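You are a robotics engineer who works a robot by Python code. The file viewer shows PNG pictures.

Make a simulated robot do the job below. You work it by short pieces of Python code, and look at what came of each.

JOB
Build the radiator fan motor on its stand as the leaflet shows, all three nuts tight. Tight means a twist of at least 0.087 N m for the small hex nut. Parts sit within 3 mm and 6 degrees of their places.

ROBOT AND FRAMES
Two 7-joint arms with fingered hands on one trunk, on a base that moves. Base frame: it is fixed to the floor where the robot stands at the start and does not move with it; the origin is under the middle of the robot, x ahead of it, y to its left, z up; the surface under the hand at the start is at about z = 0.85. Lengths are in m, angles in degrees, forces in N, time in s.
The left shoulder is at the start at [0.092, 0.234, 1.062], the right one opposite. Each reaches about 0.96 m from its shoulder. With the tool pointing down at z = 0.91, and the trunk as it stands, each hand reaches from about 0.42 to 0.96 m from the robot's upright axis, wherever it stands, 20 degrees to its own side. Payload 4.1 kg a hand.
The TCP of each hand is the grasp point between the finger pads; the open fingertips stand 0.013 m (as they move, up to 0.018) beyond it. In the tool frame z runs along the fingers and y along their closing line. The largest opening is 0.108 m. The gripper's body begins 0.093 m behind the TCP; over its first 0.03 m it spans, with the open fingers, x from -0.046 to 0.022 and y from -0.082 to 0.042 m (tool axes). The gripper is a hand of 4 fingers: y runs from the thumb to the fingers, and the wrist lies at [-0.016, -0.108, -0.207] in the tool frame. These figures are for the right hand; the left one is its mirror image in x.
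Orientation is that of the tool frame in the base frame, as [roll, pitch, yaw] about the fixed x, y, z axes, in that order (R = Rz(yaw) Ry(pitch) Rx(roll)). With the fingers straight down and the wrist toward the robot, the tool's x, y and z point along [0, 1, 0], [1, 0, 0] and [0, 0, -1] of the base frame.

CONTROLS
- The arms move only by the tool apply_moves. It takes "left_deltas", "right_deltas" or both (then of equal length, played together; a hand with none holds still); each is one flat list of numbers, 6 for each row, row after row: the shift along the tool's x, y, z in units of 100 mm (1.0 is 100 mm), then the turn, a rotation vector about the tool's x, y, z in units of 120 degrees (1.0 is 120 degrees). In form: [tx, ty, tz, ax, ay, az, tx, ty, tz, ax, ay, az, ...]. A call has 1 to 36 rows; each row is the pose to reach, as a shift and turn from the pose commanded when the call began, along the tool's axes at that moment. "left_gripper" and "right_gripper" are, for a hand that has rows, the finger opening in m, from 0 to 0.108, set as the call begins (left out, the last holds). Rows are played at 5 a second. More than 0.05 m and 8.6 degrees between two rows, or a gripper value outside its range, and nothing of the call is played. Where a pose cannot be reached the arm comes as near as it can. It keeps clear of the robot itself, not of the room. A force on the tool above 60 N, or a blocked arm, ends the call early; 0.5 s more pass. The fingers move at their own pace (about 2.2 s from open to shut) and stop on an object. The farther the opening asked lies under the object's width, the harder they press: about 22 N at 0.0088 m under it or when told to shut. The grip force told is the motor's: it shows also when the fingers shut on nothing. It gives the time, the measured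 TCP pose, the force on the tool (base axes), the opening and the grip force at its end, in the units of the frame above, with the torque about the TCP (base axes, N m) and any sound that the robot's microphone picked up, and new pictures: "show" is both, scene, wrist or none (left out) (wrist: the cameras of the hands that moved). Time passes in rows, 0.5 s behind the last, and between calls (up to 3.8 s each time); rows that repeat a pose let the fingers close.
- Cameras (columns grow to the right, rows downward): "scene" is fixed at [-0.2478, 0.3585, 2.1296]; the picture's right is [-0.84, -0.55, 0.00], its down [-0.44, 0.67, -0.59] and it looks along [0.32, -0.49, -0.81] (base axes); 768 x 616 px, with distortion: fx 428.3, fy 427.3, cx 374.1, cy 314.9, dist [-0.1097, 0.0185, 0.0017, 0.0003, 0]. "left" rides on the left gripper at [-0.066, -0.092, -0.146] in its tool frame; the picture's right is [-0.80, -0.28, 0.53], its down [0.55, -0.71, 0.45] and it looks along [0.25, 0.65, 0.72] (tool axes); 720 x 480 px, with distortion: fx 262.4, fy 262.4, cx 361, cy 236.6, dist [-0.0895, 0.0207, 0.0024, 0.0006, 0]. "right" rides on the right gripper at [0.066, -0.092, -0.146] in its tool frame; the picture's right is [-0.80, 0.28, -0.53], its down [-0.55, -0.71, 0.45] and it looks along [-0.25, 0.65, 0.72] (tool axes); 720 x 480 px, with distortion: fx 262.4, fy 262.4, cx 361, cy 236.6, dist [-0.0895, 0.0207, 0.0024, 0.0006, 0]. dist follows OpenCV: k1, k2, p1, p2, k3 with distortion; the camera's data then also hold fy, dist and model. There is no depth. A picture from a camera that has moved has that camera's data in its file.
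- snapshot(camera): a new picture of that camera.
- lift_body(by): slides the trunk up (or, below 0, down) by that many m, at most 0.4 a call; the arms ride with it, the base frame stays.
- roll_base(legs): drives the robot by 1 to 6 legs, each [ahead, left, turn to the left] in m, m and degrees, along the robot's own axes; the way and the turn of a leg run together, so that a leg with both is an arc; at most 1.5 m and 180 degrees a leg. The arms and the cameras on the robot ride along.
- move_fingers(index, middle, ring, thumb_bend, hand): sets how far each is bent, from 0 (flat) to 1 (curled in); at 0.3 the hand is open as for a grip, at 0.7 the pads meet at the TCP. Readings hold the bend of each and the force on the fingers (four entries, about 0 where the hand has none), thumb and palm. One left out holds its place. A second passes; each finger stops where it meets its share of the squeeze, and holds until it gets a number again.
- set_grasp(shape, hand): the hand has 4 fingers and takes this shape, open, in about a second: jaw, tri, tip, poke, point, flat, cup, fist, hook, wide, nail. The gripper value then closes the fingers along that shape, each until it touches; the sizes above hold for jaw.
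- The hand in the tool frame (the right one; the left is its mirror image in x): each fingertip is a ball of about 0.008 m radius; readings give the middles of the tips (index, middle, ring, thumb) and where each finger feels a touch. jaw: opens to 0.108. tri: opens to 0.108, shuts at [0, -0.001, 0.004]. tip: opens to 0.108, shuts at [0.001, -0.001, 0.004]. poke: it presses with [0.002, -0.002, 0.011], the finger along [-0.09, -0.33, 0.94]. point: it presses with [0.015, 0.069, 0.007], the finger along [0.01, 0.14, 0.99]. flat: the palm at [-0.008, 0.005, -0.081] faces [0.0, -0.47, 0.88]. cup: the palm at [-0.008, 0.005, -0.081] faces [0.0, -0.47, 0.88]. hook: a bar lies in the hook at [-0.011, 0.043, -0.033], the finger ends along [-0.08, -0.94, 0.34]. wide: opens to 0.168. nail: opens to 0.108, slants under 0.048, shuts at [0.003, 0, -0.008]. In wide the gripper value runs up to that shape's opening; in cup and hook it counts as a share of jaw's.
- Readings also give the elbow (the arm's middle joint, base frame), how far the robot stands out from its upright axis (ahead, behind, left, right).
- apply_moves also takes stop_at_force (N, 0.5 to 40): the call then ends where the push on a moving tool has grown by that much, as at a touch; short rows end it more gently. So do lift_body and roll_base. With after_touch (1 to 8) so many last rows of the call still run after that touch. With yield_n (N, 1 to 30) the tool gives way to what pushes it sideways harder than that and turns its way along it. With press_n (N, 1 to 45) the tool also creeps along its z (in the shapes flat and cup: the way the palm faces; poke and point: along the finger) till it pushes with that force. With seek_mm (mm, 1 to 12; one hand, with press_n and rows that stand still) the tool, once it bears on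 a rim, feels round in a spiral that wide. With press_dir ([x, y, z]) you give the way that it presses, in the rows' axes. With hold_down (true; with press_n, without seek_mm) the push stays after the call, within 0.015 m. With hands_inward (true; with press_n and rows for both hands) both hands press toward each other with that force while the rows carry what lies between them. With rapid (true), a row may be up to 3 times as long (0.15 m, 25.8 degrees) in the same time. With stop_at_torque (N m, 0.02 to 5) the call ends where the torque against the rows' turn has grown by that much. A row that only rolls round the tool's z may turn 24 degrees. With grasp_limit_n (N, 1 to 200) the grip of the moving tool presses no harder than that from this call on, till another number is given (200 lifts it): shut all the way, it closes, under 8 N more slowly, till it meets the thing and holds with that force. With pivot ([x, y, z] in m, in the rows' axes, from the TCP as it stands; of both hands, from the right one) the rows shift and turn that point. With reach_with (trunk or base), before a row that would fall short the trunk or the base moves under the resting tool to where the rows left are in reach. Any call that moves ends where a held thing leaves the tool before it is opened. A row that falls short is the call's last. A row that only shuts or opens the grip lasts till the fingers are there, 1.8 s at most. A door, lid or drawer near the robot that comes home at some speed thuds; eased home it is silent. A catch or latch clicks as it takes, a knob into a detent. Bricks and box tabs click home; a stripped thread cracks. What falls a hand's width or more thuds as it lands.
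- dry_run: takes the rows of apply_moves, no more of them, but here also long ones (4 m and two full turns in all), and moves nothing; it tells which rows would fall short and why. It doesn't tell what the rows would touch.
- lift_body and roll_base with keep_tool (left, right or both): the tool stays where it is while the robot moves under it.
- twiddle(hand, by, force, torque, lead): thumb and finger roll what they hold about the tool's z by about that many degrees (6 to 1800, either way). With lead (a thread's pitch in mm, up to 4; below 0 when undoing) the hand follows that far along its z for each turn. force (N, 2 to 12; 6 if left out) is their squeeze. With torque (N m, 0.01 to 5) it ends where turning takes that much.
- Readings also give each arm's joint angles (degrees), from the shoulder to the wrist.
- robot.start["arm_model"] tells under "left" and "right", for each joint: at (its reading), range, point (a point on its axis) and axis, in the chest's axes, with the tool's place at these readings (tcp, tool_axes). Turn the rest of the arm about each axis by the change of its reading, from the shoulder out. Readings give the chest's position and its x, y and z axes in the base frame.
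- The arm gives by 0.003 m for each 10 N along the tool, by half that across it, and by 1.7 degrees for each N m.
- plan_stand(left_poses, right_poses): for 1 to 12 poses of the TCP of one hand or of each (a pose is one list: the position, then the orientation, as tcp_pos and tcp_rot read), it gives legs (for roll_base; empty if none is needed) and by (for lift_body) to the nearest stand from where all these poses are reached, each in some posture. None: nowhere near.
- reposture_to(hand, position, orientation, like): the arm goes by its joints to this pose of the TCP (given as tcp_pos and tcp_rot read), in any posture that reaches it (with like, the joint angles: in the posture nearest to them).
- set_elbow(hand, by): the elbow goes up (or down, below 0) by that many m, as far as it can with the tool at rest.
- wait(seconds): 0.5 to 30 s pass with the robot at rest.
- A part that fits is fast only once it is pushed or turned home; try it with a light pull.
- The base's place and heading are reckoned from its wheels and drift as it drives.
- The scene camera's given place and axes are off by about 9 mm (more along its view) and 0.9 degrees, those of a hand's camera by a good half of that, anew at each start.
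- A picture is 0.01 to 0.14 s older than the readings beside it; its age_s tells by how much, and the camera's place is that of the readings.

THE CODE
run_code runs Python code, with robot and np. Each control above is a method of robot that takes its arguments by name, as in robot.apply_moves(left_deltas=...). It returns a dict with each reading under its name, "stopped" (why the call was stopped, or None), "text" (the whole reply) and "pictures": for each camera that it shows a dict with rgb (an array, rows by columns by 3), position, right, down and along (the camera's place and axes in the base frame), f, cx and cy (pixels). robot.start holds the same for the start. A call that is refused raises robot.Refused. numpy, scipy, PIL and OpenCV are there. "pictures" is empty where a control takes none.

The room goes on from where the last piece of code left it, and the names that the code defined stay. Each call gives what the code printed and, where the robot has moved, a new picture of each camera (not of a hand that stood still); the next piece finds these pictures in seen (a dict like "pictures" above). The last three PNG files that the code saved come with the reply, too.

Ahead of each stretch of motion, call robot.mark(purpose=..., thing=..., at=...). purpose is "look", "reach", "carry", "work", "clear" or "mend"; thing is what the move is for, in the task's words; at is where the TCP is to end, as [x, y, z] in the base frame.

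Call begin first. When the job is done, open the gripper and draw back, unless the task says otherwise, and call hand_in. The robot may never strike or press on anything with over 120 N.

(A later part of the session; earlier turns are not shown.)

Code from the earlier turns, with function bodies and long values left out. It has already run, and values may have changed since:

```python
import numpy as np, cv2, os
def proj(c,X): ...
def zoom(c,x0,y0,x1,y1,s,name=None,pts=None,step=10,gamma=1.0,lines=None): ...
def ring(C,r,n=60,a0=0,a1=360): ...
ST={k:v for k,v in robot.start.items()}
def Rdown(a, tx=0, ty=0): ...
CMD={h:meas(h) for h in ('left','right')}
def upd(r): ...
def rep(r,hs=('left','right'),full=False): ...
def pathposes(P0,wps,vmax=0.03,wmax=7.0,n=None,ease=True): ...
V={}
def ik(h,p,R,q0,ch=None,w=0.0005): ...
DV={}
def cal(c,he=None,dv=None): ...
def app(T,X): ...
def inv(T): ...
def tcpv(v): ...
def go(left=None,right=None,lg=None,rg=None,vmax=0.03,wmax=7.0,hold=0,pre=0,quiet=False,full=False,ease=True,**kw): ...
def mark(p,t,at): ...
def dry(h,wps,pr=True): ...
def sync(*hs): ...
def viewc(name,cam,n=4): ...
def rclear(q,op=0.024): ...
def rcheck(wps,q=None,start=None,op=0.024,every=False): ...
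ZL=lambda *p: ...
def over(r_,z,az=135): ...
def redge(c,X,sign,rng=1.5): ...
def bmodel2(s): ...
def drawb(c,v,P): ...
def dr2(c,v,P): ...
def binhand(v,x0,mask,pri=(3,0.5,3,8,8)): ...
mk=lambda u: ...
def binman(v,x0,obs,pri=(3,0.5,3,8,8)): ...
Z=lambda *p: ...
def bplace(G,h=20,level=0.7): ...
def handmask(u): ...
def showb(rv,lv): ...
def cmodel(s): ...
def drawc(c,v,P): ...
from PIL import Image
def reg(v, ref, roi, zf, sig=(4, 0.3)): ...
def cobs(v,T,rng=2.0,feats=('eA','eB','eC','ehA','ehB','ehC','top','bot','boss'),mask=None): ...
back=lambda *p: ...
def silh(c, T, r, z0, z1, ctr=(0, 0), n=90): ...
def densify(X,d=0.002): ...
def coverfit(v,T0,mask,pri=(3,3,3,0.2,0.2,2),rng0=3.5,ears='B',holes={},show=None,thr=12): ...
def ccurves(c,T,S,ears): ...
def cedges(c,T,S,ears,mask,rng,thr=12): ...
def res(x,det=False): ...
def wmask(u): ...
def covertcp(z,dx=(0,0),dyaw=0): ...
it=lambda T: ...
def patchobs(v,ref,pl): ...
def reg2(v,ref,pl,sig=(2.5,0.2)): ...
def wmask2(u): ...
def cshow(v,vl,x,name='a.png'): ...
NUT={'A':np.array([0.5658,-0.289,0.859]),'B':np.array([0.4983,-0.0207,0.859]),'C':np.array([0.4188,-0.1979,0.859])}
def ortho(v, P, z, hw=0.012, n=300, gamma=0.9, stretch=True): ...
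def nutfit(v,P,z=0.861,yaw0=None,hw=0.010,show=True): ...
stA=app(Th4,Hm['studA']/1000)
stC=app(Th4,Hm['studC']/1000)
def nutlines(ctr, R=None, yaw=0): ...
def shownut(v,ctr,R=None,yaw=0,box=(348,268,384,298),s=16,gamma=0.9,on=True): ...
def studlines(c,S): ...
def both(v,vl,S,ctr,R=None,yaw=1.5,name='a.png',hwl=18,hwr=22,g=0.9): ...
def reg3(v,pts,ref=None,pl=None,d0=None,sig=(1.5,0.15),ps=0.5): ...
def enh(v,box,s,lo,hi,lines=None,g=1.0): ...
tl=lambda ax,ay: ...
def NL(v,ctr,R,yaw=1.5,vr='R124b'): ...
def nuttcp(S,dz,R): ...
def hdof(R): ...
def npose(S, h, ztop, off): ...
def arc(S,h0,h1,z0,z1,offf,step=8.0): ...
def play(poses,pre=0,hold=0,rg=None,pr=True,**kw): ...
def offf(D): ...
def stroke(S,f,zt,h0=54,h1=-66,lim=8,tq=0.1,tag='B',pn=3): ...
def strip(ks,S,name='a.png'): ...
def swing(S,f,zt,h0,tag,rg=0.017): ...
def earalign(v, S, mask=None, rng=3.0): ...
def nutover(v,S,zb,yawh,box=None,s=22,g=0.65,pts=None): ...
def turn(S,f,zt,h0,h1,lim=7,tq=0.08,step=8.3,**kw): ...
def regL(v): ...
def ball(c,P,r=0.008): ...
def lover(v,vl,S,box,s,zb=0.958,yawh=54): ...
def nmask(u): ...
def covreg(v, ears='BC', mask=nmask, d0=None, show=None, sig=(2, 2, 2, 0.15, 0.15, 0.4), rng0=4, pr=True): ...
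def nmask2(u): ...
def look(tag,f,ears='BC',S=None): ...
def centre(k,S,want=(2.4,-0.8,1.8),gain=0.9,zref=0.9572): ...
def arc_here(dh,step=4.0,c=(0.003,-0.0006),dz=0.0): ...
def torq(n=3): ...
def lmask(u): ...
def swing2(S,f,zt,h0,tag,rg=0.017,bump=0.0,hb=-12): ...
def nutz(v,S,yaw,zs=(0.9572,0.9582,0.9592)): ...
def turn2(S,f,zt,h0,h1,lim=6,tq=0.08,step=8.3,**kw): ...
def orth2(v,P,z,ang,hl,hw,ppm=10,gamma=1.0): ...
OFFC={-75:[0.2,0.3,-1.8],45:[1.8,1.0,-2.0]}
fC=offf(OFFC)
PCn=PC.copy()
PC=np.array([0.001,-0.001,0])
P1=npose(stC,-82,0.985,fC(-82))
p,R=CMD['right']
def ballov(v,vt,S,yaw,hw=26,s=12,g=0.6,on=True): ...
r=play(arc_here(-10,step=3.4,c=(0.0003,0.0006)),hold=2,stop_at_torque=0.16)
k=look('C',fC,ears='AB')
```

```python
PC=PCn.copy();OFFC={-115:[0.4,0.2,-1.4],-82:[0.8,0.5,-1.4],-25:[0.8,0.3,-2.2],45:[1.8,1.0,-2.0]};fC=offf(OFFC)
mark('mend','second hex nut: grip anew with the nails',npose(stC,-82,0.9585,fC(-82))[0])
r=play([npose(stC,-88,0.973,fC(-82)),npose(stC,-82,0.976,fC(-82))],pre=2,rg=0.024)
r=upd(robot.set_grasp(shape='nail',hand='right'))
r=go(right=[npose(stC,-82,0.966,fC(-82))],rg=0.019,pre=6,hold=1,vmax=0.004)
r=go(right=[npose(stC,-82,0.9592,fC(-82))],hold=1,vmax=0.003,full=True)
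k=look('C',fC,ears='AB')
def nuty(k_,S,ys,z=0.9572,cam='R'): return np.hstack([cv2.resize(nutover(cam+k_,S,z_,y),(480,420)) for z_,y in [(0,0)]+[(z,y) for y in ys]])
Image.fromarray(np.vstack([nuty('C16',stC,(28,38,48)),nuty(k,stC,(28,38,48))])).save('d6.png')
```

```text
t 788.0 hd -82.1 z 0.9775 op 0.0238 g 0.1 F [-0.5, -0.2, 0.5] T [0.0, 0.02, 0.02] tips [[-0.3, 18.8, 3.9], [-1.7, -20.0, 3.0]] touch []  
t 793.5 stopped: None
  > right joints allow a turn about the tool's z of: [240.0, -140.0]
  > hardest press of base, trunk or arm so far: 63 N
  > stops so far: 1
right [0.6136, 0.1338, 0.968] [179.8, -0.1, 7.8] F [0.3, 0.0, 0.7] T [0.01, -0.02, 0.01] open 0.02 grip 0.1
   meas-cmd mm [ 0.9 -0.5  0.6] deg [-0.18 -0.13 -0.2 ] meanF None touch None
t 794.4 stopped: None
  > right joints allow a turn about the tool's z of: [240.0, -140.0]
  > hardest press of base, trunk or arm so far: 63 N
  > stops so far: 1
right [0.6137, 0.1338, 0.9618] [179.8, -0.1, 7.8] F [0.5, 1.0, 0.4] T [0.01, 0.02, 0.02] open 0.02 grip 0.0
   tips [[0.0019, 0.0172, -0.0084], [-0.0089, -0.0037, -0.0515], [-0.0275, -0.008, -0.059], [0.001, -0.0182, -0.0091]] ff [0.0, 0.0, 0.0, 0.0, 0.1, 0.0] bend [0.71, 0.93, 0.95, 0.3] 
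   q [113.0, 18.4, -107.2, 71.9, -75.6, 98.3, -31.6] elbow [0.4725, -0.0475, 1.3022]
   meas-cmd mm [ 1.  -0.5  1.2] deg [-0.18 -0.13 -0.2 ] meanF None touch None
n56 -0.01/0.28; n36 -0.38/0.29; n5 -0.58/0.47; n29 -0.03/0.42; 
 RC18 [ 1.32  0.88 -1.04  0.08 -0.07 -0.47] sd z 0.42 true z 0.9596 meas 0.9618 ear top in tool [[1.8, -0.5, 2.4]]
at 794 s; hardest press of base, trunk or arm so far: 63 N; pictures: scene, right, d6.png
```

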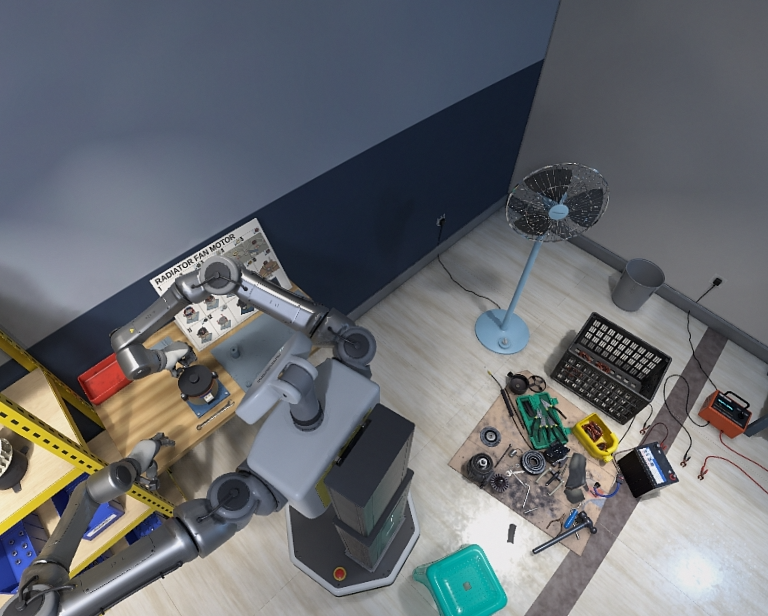

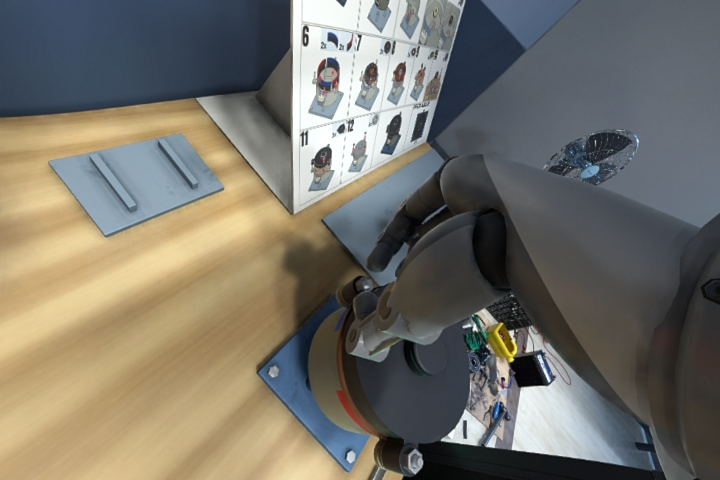

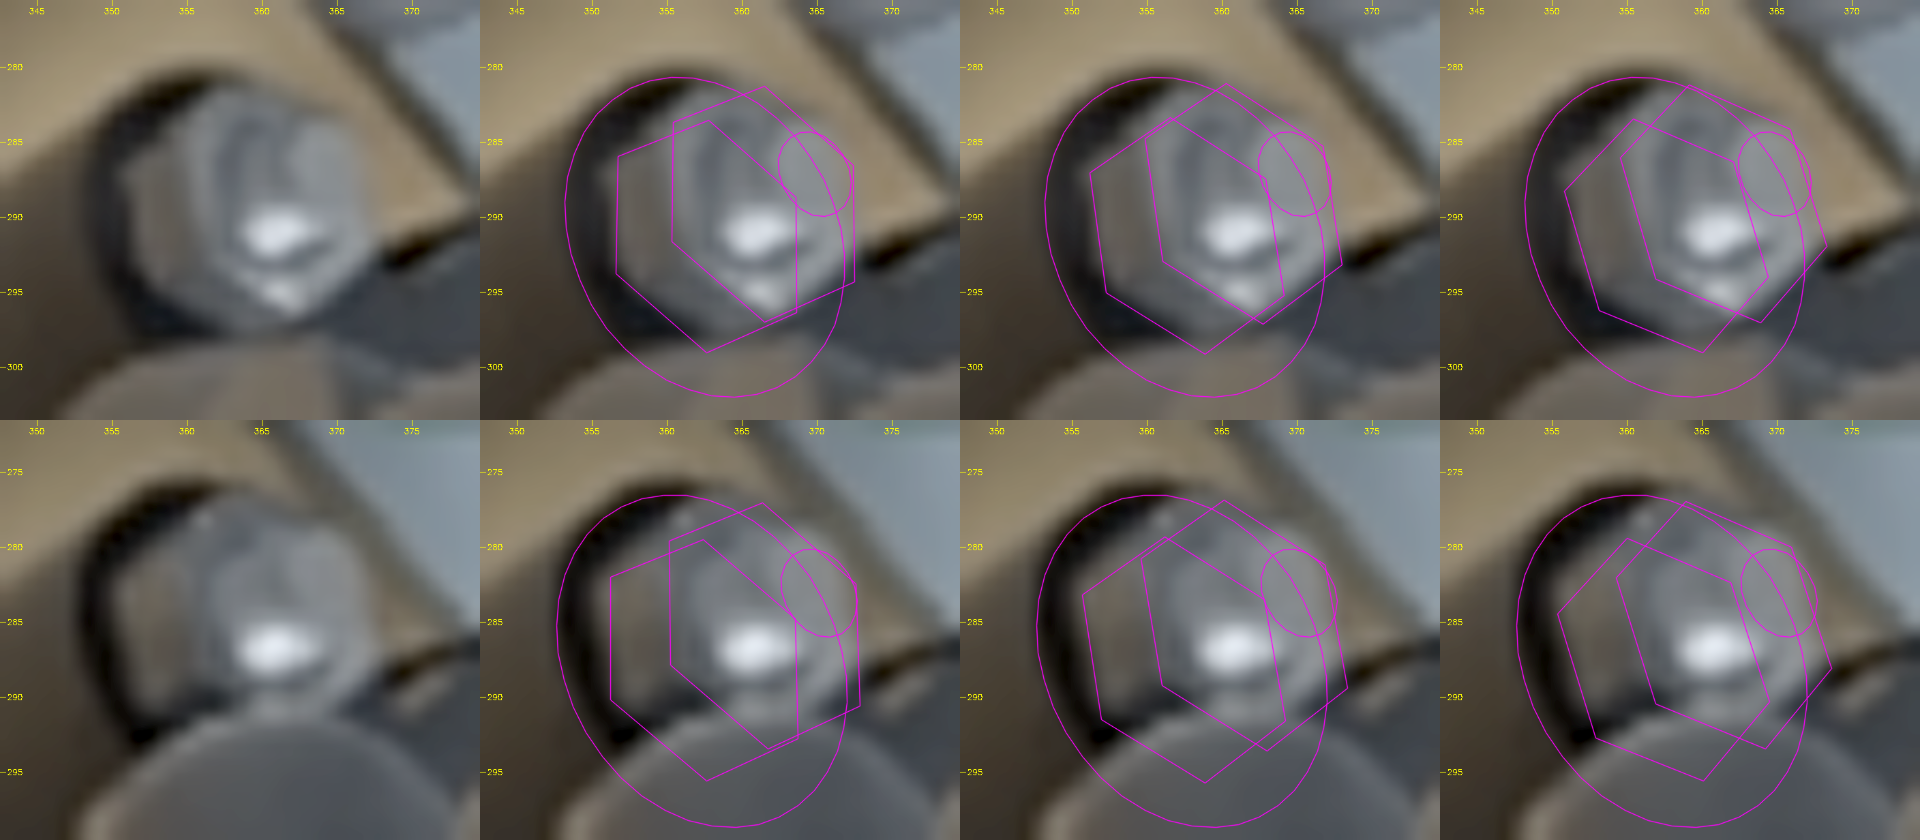

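```python
OFFC[-82]=[1.0,0.9,-1.1];OFFC[-115]=[0.7,0.6,-1.1];fC=offf(OFFC)
mark('work','second hex nut: run it down to the ear',npose(stC,-112,0.9587,fC(-112))[0])
r=turn2(stC,fC,0.9586,-82,-112,lim=6,step=6)
r=play([npose(stC,-112,0.960,fC(-112))],pre=1,hold=1,rg=0.02)
k=look('C',fC,ears='AB')
Image.fromarray(np.vstack([nuty('C18',stC,(13,28,43)),nuty(k,stC,(13,28,43))])).save('d7.png')
```

```text
t 795.3 hd -82.2 z 0.9600 op 0.0042 g 0.1 F [0.0, -0.3, 1.5] T [0.05, 0.02, -0.03] tips [[3.1, 9.8, -6.9], [1.7, -11.5, -8.9]] touch [[2.9, 5.4, -3.5], [-0.8, -5.4, -1.8]]  
t 796.9 hd -112.1 z 0.9619 op 0.0025 g 5.7 F [0.5, -1.7, 4.7] T [-0.02, 0.02, 0.02] tips [[3.0, 9.2, -5.8], [1.7, -9.8, -9.7]] touch [[1.4, 5.2, -0.9], [0.7, -4.9, -0.7]]  
t 799.5 hd -112.0 z 0.9615 op 0.0192 g 0.1 F [0.4, -0.4, 0.9] T [-0.01, -0.02, 0.0] tips [[2.3, 18.5, -7.1], [-0.1, -18.7, -9.7]] touch []  
n37 0.01/0.11; n24 0.08/0.25; n27 -0.00/0.15; 
 RC19 [ 0.57  1.75 -1.38 -0.    0.01 -0.24] sd z 0.60 true z 0.9597 meas 0.9615 ear top in tool [[3.0, 0.2, 2.5]]
at 799 s; hardest press of base, trunk or arm so far: 63 N; pictures: scene, right, d7.png
```

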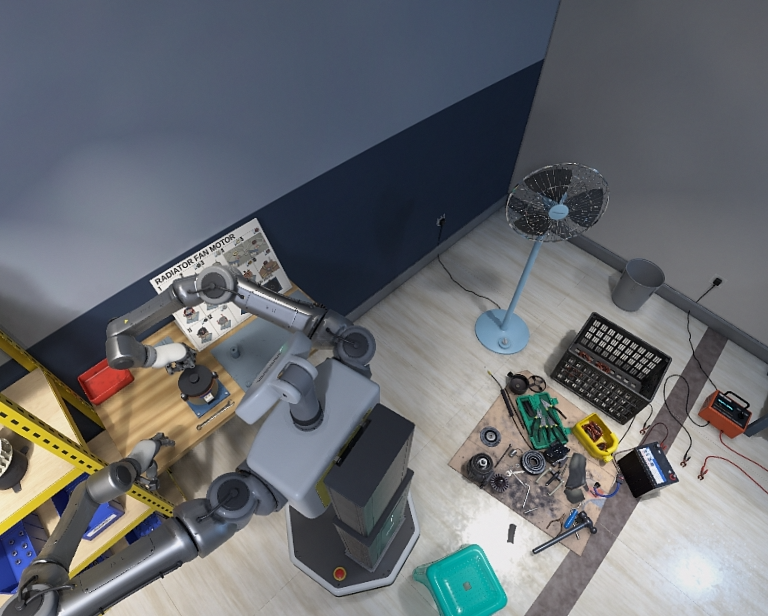

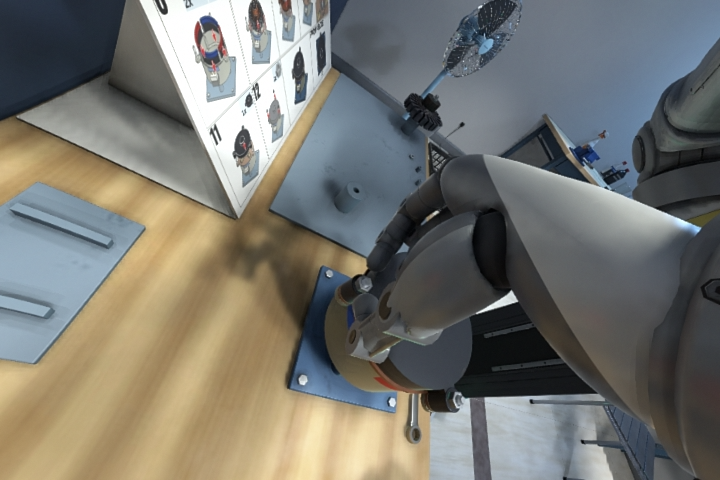

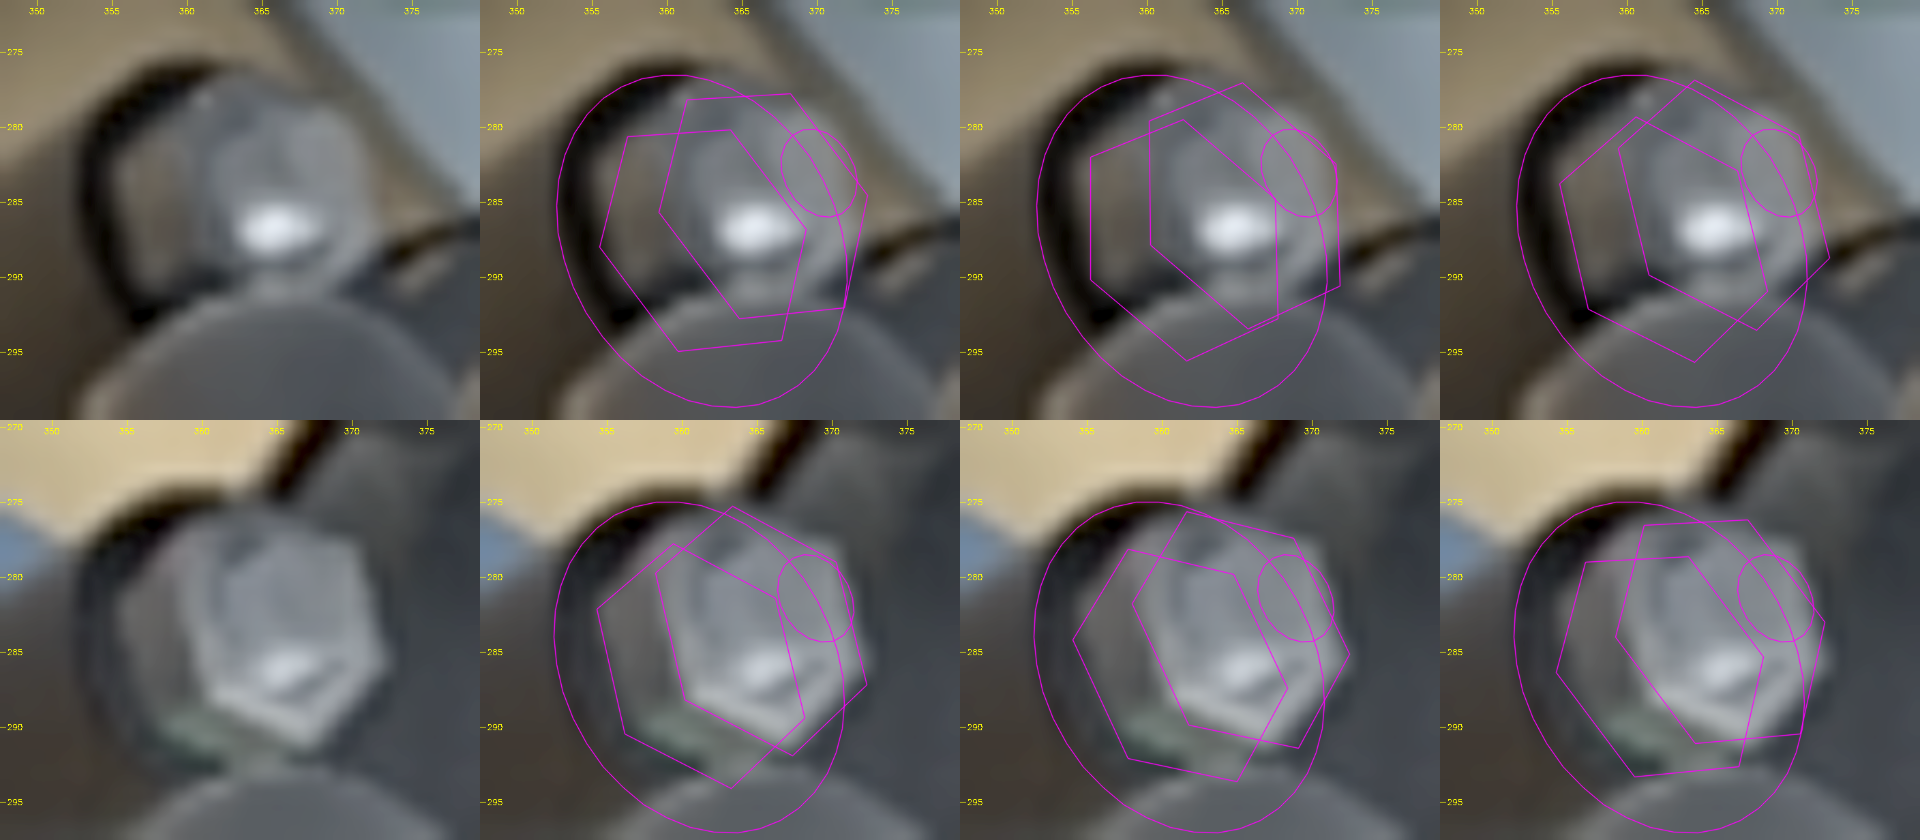

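```python
OFFC={-115:[0.6,1.2,-1.3],-82:[1.0,0.9,-1.2],-25:[0.8,0.3,-2.2],45:[1.8,1.0,-2.0]};fC=offf(OFFC)
k=swing2(stC,fC,0.9588,-44,'C',rg=0.019);covreg('R'+k,ears='AB',d0=DV['R'+k])
r=turn2(stC,fC,0.9587,-44,-116,lim=6)
k2=swing2(stC,fC,0.9588,-56,'C',rg=0.019);covreg('R'+k2,ears='AB',d0=DV['R'+k2])
Image.fromarray(np.vstack([nuty(k,stC,(4,16,34)),nuty(k2,stC,(4,19,34))])).save('d8.png')
```

```text
t 802.3 hd -43.8 z 0.9622 op 0.0185 g 0.1 F [0.9, -0.5, -0.2] T [0.01, -0.01, -0.01] tips [[2.3, 18.5, -7.1], [1.1, -17.5, -9.0]] touch []  
n39 0.02/0.17; n37 0.01/0.35; n21 -0.00/0.14; 
 RC20 [ 0.5   0.76 -0.85 -0.1  -0.04  0.34] sd z 0.26 true z 0.9598 meas 0.9622 ear top in tool [[2.5, -0.3, 2.6]]
t 804.0 hd -43.9 z 0.9621 op 0.0007 g 5.9 F [0.4, -1.3, 3.0] T [0.0, 0.01, 0.04] tips [[2.4, 8.8, -6.7], [2.0, -10.0, -7.8]] touch [[-0.3, 5.5, 0.1], [0.9, -5.7, 0.6]]  
t 806.5 hd -116.1 z 0.9624 op 0.0000 g 5.8 F [1.0, -1.2, 3.8] T [0.04, -0.03, 0.01] tips [[2.4, 8.8, -6.7], [2.0, -10.0, -7.8]] touch [[2.7, 5.1, 0.0], [5.8, -4.6, -0.1]]  
t 810.8 hd -56.0 z 0.9600 op 0.0193 g 0.0 F [0.0, 0.3, -0.2] T [-0.01, 0.02, -0.01] tips [[1.9, 18.4, -7.0], [0.9, -17.9, -8.6]] touch []  
n45 0.02/0.12; n46 0.03/0.23; n22 -0.06/0.07; n4 -0.09/0.57; 
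 RC21 [ 0.05  1.49 -1.4  -0.06 -0.02  0.03] sd z 0.27 true z 0.9591 meas 0.9600 ear top in tool [[2.6, 0.4, 1.9]]
at 811 s; hardest press of base, trunk or arm so far: 63 N; pictures: scene, right, d8.png
```

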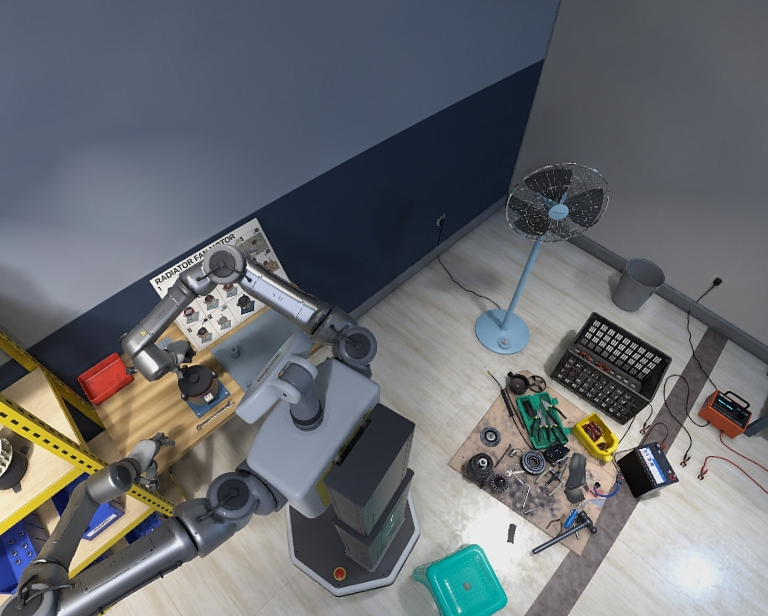

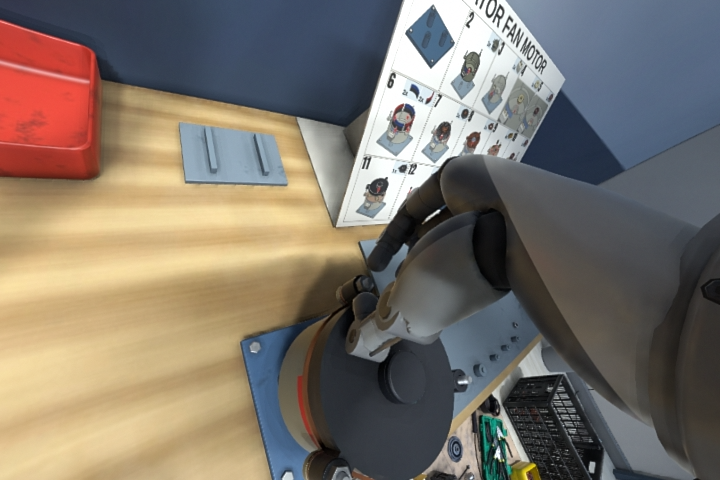

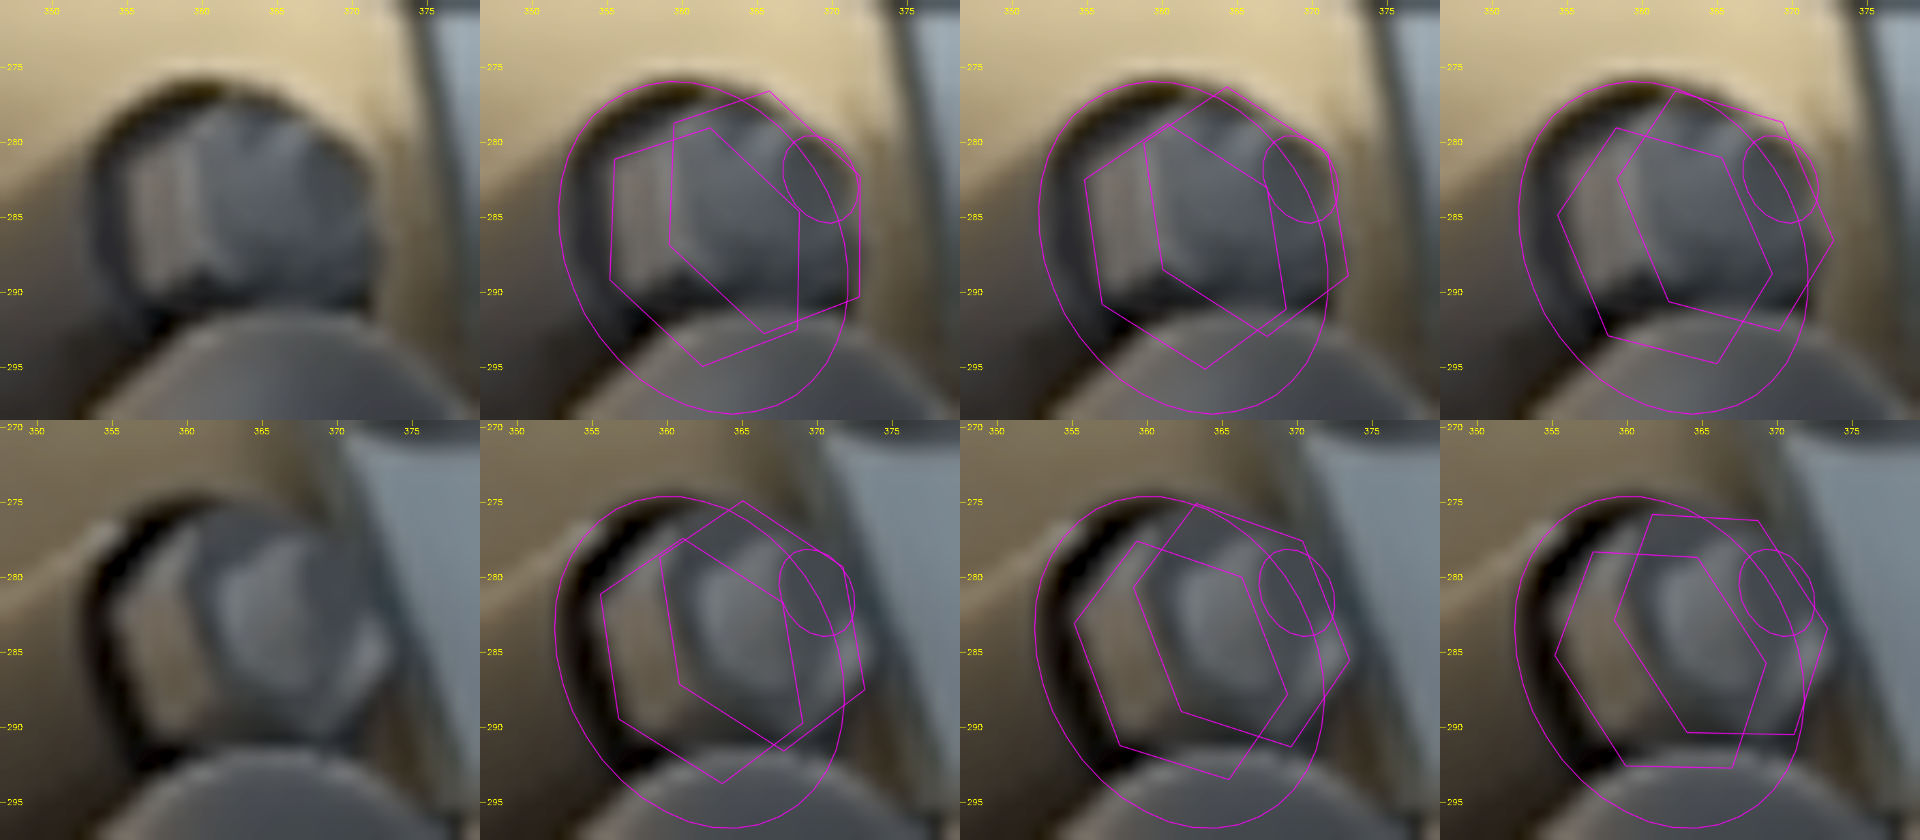

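```python
print(robot.start['arm_model']['right']['range'])
N3=NUT['C'].copy()
for h in (96,66,45,36,30,24,6,-24,-54,-84):
  for ty in (0,-6,6):
    R=Rdown(h,0,ty);p=np.r_[N3[:2],0.857]-R@[0.0023,0,0]
    q=np.array(ST['right_joint angles'],float);e_=0;m=9
    for p_,R_ in pathposes(CMD['right'],[(np.r_[stC[:2],1.0],Rdown(-50)),(p+[0,0,0.13],R),(p,R)],0.03,7):
        q,e=ik('right',p_,R_,q);e_=max(e_,e);m=min(m,rclear(q,0.021)[2])
    print(h,ty,np.round(q),'err %.1f/%.1f'%(e,e_),'burnt %.4f'%m)
```

```text
[[-66.0, 170.0], [-23.0, 147.0], [-147.0, 147.0], [2.0, 144.0], [-164.0, 164.0], [-115.0, 115.0], [-172.0, 172.0]]
96 0 [ 113.   85. -146.  135. -138.   13. -171.] err 60.3/91.9 burnt 0.0094
96 -6 [ 112.   89. -146.  135. -144.    9. -171.] err 52.4/87.0 burnt 0.0032
96 6 [ 114.   82. -146.  135. -132.   15. -171.] err 68.2/97.6 burnt 0.0141
66 0 [ 113.   93. -146.  132. -119.   12. -171.] err 29.2/54.2 burnt 0.0009
66 -6 [ 113.   94. -146.  133. -123.   12. -171.] err 20.6/48.1 burnt -0.0008
66 6 [ 112.   92. -146.  131. -115.   12. -171.] err 37.9/60.4 burnt 0.0027
45 0 [ 112.   98. -146.  129. -107.   12. -171.] err 5.6/23.2 burnt -0.0037
45 -6 [ -47.  136.   19.  136. -163.   13.  -99.] err 0.0/16.6 burnt -0.0015
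45 6 [ 111.   97. -146.  128. -103.   11. -171.] err 14.5/29.6 burnt -0.0029
36 0 [ 108.  100. -140.  131. -117.   16. -153.] err 0.0/9.6 burnt -0.0011
36 -6 [  53.  103.  -76.  137. -122.   30. -151.] err 0.0/3.0 burnt 0.0061
36 6 [ 110.   99. -146.  128.  -98.   10. -171.] err 4.0/16.0 burnt -0.0048
30 0 [  98.  101. -126.  135. -126.   23. -139.] err 0.0/0.4 burnt 0.0040
30 -6 [ 103.   99. -129.  140. -141.   32. -124.] err 0.0/0.0 burnt 0.0113
30 6 [  68.  104.  -98.  130. -101.   19. -164.] err 0.0/6.6 burnt -0.0032
24 0 [ 102.  100. -129.  138. -137.   29. -122.] err 0.0/0.0 burnt 0.0092
24 -6 [ 109.   95. -135.  143. -149.   38. -109.] err 0.0/0.2 burnt 0.0163
24 6 [ 101.  102. -131.  133. -122.   20. -136.] err 0.0/0.0 burnt 0.0021
6 0 [  32.   98.  -48.  143. -134.   53. -111.] err 0.0/3.8 burnt 0.0056
6 -6 [  -1.   68.    1.  143. -133.   83. -141.] err 0.4/9.4 burnt 0.0092
6 6 [ 107.   97. -135.  142. -148.   37.  -91.] err 0.0/0.0 burnt 0.0026
-24 0 [ 111.   74. -136.  143. -137.   64.  -53.] err 11.5/13.2 burnt -0.0063
-24 -6 [ 115.   62. -141.  143. -136.   67.  -44.] err 7.7/10.3 burnt -0.0017
-24 6 [ 105.   86. -129.  143. -139.   59.  -61.] err 13.5/14.4 burnt -0.0100
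-54 0 [ 115.   52. -142.  141. -125.   70.  -12.] err 0.0/0.5 burnt -0.0100
-54 -6 [ 104.   63. -125.  138. -119.   84.  -29.] err 0.0/0.0 burnt -0.0100
-54 6 [ 117.   50. -146.  143. -130.   68.   -2.] err 3.7/8.8 burnt -0.0100
-84 0 [ 104.   60. -126.  132. -104.   83.   -6.] err 0.0/0.0 burnt -0.0083
-84 -6 [ 104.   60. -126.  128.  -99.   83.  -14.] err 0.0/0.0 burnt -0.0086
-84 6 [ 104.   59. -126.  135. -110.   84.    2.] err 0.0/0.0 burnt -0.0076
at 811 s; hardest press of base, trunk or arm so far: 63 N; pictures: none, as the robot has not moved
```

```python
R3=Rdown(29,0,-5);p3=np.r_[N3[:2],0.877]-Rdown(29)@[0.0023,0,0]
wps=[(CMD['right'][0]+[0,0,0.025],Rdown(-54)),(np.array([0.53,-0.02,0.995]),Rdown(-15)),(p3+[0.012,0.022,0.085],Rdown(24,0,-5)),(p3+[0,0.003,0.03],R3),(p3,R3)]
rcheck(wps+[(p3-[0,0,0.02],R3)],op=0.021,every=True)
dry('right',pathposes(CMD['right'],wps,0.03,7)+[(p3-[0,0,0.02],R3)]);print(len(pathposes(CMD['right'],wps,0.03,7)))
```

```text
[0.613 0.133 0.98 ] [0.136 0.256 0.363] [ 117.   23. -108.   84.  -85.   87.  -49.] err 0.0
[0.613 0.132 0.987] [0.139 0.259 0.366] [ 118.   24. -107.   85.  -86.   86.  -51.] err 0.0
[0.608 0.124 0.989] [0.139 0.26  0.366] [ 119.   27. -107.   89.  -88.   84.  -53.] err 0.0
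[0.599 0.107 0.991] [0.138 0.261 0.355] [ 119.   31. -107.   95.  -91.   81.  -55.] err 0.0
[0.586 0.082 0.993] [0.142 0.265 0.332] [ 120.   36. -107.  102.  -94.   79.  -57.] err 0.0
[0.57  0.052 0.994] [0.15  0.273 0.302] [ 120.   41. -108.  110.  -98.   76.  -59.] err 0.0
[0.552 0.02  0.995] [0.159 0.283 0.269] [ 121.   48. -109.  118. -102.   73.  -62.] err 0.0
[ 0.535 -0.011  0.995] [0.167 0.291 0.24 ] [ 121.   55. -110.  124. -106.   69.  -66.] err 0.0
[ 0.52  -0.037  0.995] [0.175 0.298 0.216] [ 122.   61. -112.  130. -109.   66.  -72.] err 0.0
[ 0.502 -0.066  0.993] [0.184 0.305 0.184] [ 122.   68. -114.  134. -113.   63.  -79.] err 0.0
[ 0.484 -0.094  0.989] [0.192 0.312 0.151] [ 123.   76. -117.  138. -115.   59.  -88.] err 0.0
[ 0.467 -0.122  0.984] [0.2   0.316 0.119] [ 124.   84. -121.  141. -117.   54.  -99.] err 0.0
[ 0.451 -0.146  0.977] [0.205 0.319 0.091] [ 124.   93. -125.  142. -117.   50. -112.] err 0.0
[ 0.439 -0.165  0.969] [0.208 0.319 0.068] [ 124.  100. -128.  142. -115.   46. -127.] err 0.0
[ 0.43  -0.179  0.96 ] [0.209 0.317 0.051] [ 123.  105. -130.  141. -112.   43. -140.] err 0.0
[ 0.423 -0.189  0.94 ] [0.203 0.309 0.033] [ 121.  107. -132.  140. -114.   39. -143.] err 0.0
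[ 0.419 -0.195  0.914] [0.192 0.297 0.022] [ 117.  106. -134.  140. -119.   34. -143.] err 0.0
[ 0.419 -0.198  0.893] [0.181 0.285 0.015] [ 113.  104. -134.  139. -126.   32. -137.] err 0.0
[ 0.419 -0.199  0.873] [0.172 0.276 0.014] [ 108.  101. -133.  140. -134.   31. -130.] err 0.0
[ 0.419 -0.199  0.857] [0.164 0.268 0.011] [ 104.   98. -130.  140. -141.   31. -123.] err 0.0
min clear: hand-leaflet 0.136 arm-leaflet 0.256 burnt 0.011 [ 104.   98. -130.  140. -141.   31. -123.]
every row is in reach
20
at 811 s; hardest press of base, trunk or arm so far: 63 N; pictures: scene
```

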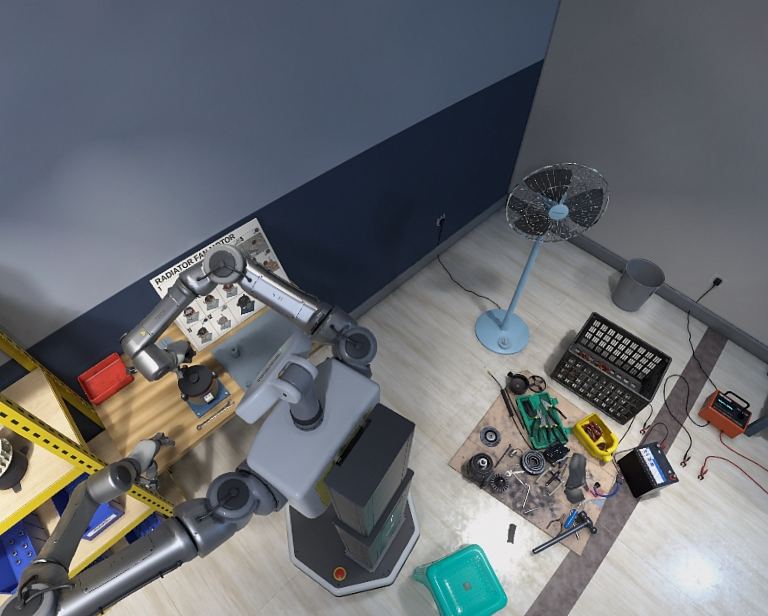

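```python
mark('reach','third hex nut',p3-[0,0,0.02])
r=go(right=wps,vmax=0.03,wmax=7,rg=0.021,grasp_limit_n=5,hold=1,full=True)
viewc('R150','right',12);DV['R150']=np.array([1.3,1.3,-1.2,0,0,0.])
Q,y=nutfit('R150',N3,yaw0=36)
Image.fromarray(ortho('R150',Q,0.861,0.02,600)).save('e1.png')
```

```text
t 815.9 stopped: None
  > right joints allow a turn about the tool's z of: [10.0, 0.0]
  > hardest press of base, trunk or arm so far: 63 N
  > stops so far: 1
right [0.4201, -0.1996, 0.8763] [-179.9, 5.1, 119.1] F [-0.3, 0.5, -1.1] T [0.01, 0.0, 0.0] open 0.0209 grip 0.0
   tips [[0.0019, 0.0184, -0.007], [-0.0098, -0.0049, -0.0515], [-0.0267, -0.0063, -0.06], [0.0002, -0.0189, -0.0091]] ff [0.0, 0.1, 0.0, 0.0, 0.1, 0.0] bend [0.7, 0.93, 0.95, 0.3] 
   q [100.2, 103.1, -122.5, 140.1, -130.2, 32.6, -134.2] elbow [0.177, -0.4761, 1.2785]
   meas-cmd mm [ 1.2 -0.4 -0.7] deg [-0.14  0.04  0.09] meanF None touch None
R150 nut [ 0.4175 -0.1978  0.861 ] flat normal 37.0 score 0.77
at 816 s; hardest press of base, trunk or arm so far: 63 N; pictures: scene, right, e1.png
```

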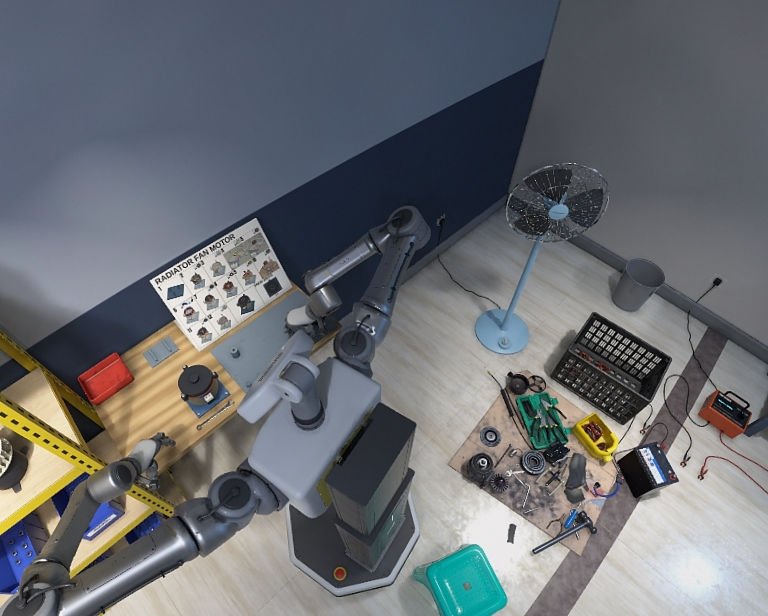

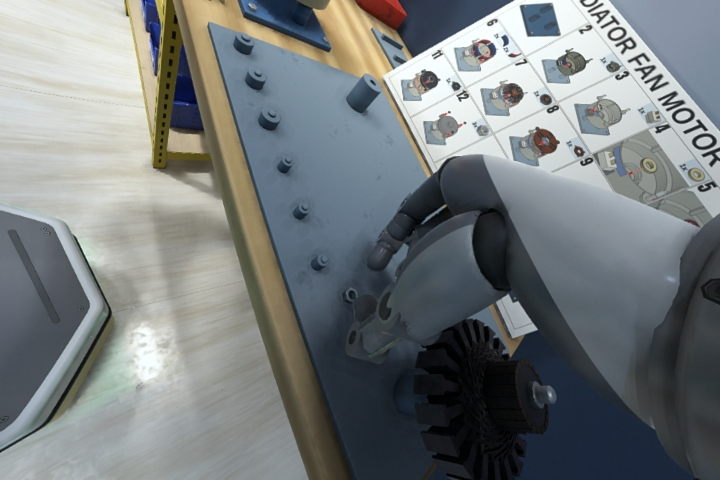

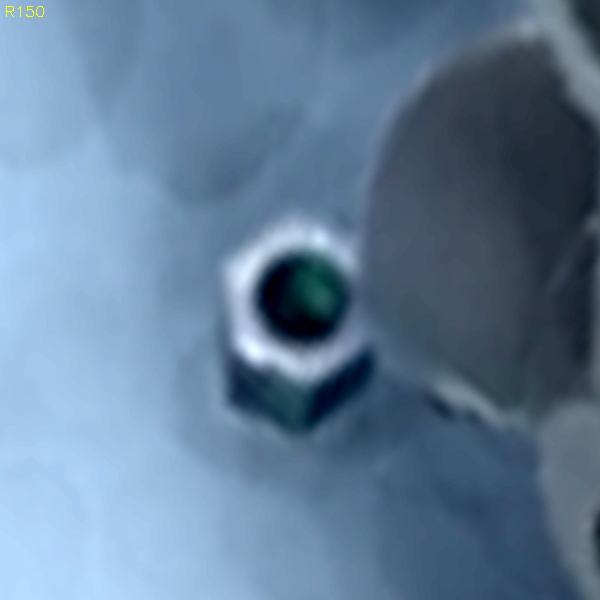

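```python
Qa=Q-[0.0013,0.0013,0];DV['R150']=np.zeros(6);Qb,_=nutfit('R150',N3,yaw0=36);print(Qa,Qb)
Qm=(Qa+Qb)/2
pg=np.r_[Qm[:2],0.8608]-Rdown(29)@[0.0023,-0.0005,0];print(np.round((pg-CMD['right'][0])*1000,1))
r=go(right=[(pg,R3)],vmax=0.006,hold=1,stop_at_force=3)
viewc('R151','right',12);DV['R151']=np.array([0,0,-0.6,0,0,0.]);Q2,y=nutfit('R151',Qm,yaw0=36);print('nut in tool',np.round(app(inv(tcpv('R151')),Q2)*1000,1))
zoom(V['R151'],330,250,400,320,10,'e2.png',gamma=0.7);
```

```text
R150 nut [ 0.4172 -0.1993  0.861 ] flat normal 37.2 score 0.77
[ 0.4162 -0.1991  0.861 ] [ 0.4172 -0.1993  0.861 ]
[ -0.7  -1.8 -16.2]
t 817.2 stopped: None
  > right joints allow a turn about the tool's z of: [0.0, 0.0]
  > hardest press of base, trunk or arm so far: 63 N
  > stops so far: 1
right [0.4194, -0.2002, 0.8613] [-179.9, 5.0, 119.1] F [0.0, 0.8, -0.1] T [0.0, -0.01, 0.01] open 0.0209 grip 0.1
   meas-cmd mm [1.1 0.8 0.5] deg [-0.05  0.09  0.09] meanF None touch None
R151 nut [ 0.4163 -0.1991  0.861 ] flat normal 35.1 score 0.77
nut in tool [ 2.5 -0.7 -1. ]
at 817 s; hardest press of base, trunk or arm so far: 63 N; pictures: scene, right, e2.png
```

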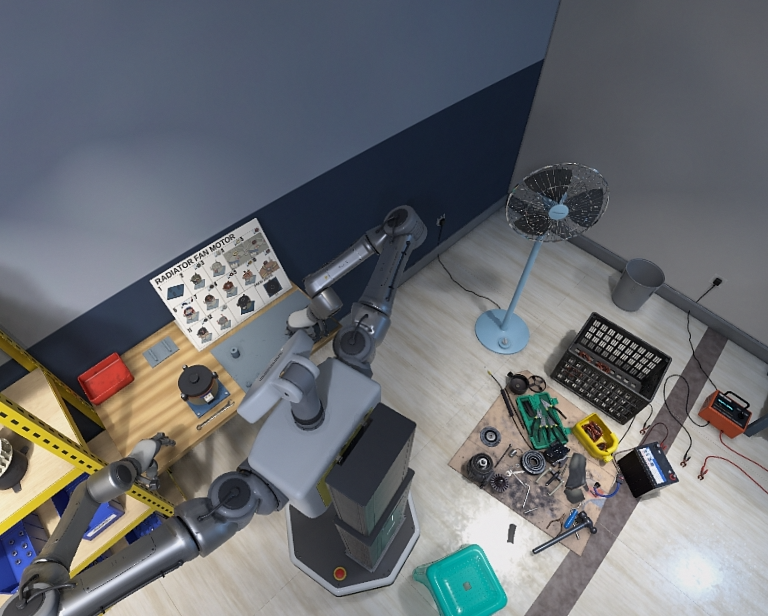

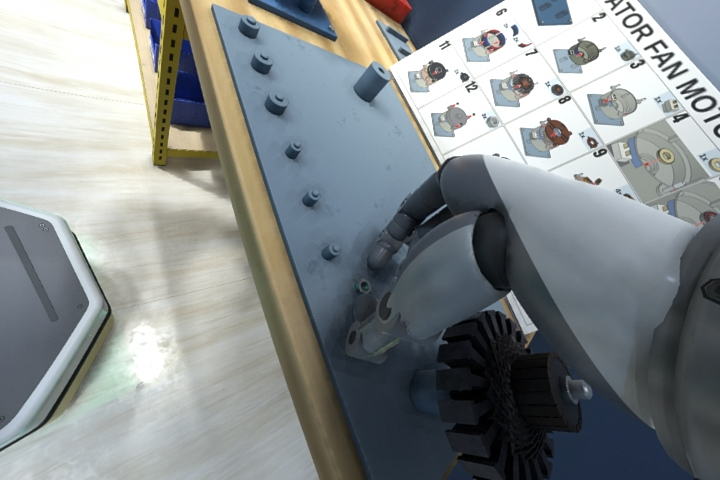

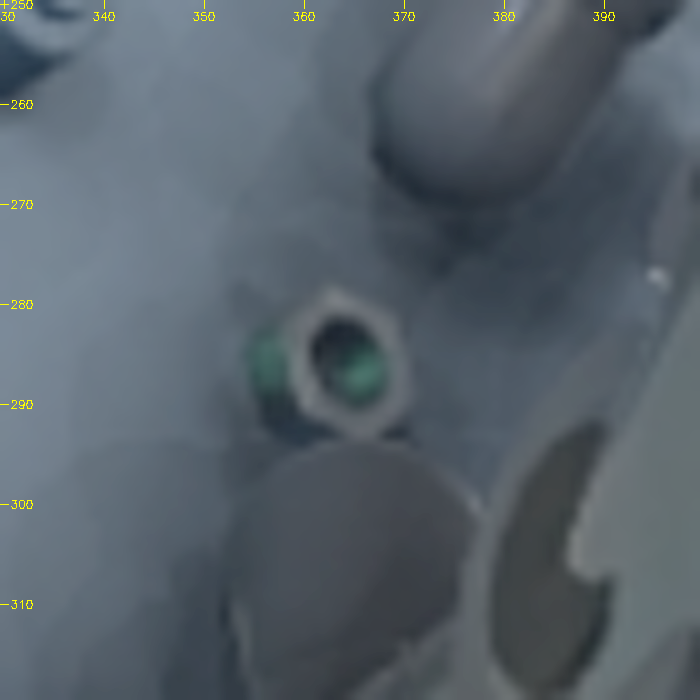

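```python
pd=[float(x) for x in R3.T@[0,0,-1]]
r=go(right=[CMD['right']],hold=4,press_n=3,press_dir=pd);sync('right')
r=go(right=[CMD['right']],hold=5,rg=0,grasp_limit_n=5,press_n=3,press_dir=pd,full=True);sync('right')
mark('carry','third hex nut to its stud',stA+[0,0,0.012])
p,R=CMD['right'];r=go(right=[(p+[0,0.001,0.032],R)],vmax=0.008,ease=False,full=True)
viewc('R152','right',12)
Image.fromarray(np.hstack([zoom(V[v],345,265,390,305,16,gamma=0.7,step=5) for v in ('R152','R145')])).save('e3.png')
```

```text
t 818.4 stopped: None
  > right joints allow a turn about the tool's z of: [0.0, 0.0]
  > hardest press of base, trunk or arm so far: 63 N
  > stops so far: 1
right [0.4192, -0.2012, 0.8582] [-180.0, 5.1, 119.0] F [-0.3, -1.1, 2.2] T [0.01, -0.03, -0.04] open 0.0209 grip 0.1
   meas-cmd mm [0. 0. 0.] deg [0. 0. 0.] meanF [0.03, 0.1, 0.38] touch [[0.0055, 0.015, 0.0002], None, None, None]
t 820.6 stopped: None
  > right joints allow a turn about the tool's z of: [0.0, 0.0]
  > hardest press of base, trunk or arm so far: 63 N
  > stops so far: 1
right [0.419, -0.2012, 0.8584] [-179.9, 5.0, 119.0] F [0.4, -0.9, 4.1] T [0.0, 0.02, 0.0] open 0.004 grip 5.0
   tips [[0.0028, 0.0101, -0.0078], [-0.0097, -0.0027, -0.0603], [-0.0273, -0.0064, -0.0691], [0.002, -0.0102, -0.0092]] ff [4.3, 0.0, 0.0, 0.0, 4.7, 0.1] bend [0.73, 0.99, 1.0, 0.29] 
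   q [96.3, 100.8, -121.5, 140.1, -137.1, 32.1, -128.2] elbow [0.187, -0.4771, 1.2745]
   meas-cmd mm [0. 0. 0.] deg [0. 0. 0.] meanF [-0.04, -0.06, 3.07] touch [[0.0011, 0.0054, -0.0014], None, None, [0.001, -0.0054, -0.002]]
t 822.0 stopped: None
  > right joints allow a turn about the tool's z of: [0.0, 0.0]
  > hardest press of base, trunk or arm so far: 63 N
  > stops so far: 1
right [0.4189, -0.1993, 0.8896] [-179.9, 5.0, 119.0] F [-0.3, 0.2, -0.5] T [-0.01, 0.0, 0.01] open 0.0029 grip 3.2
   tips [[0.0026, 0.0101, -0.0079], [-0.0089, -0.0031, -0.0593], [-0.0271, -0.0069, -0.0663], [0.002, -0.0102, -0.0092]] ff [2.4, 0.0, 0.1, 0.0, 2.1, 0.1] bend [0.73, 0.98, 0.99, 0.29] 
   q [101.1, 105.3, -121.4, 140.0, -125.0, 33.1, -139.5] elbow [0.1629, -0.4785, 1.2781]
   meas-cmd mm [0.1 0.5 0.9] deg [-0.03  0.07 -0.01] meanF None touch [[-0.0002, 0.006, 0.0], None, None, [-0.0019, -0.0044, -0.0013]]
at 822 s; hardest press of base, trunk or arm so far: 63 N; pictures: scene, right, e3.png
```

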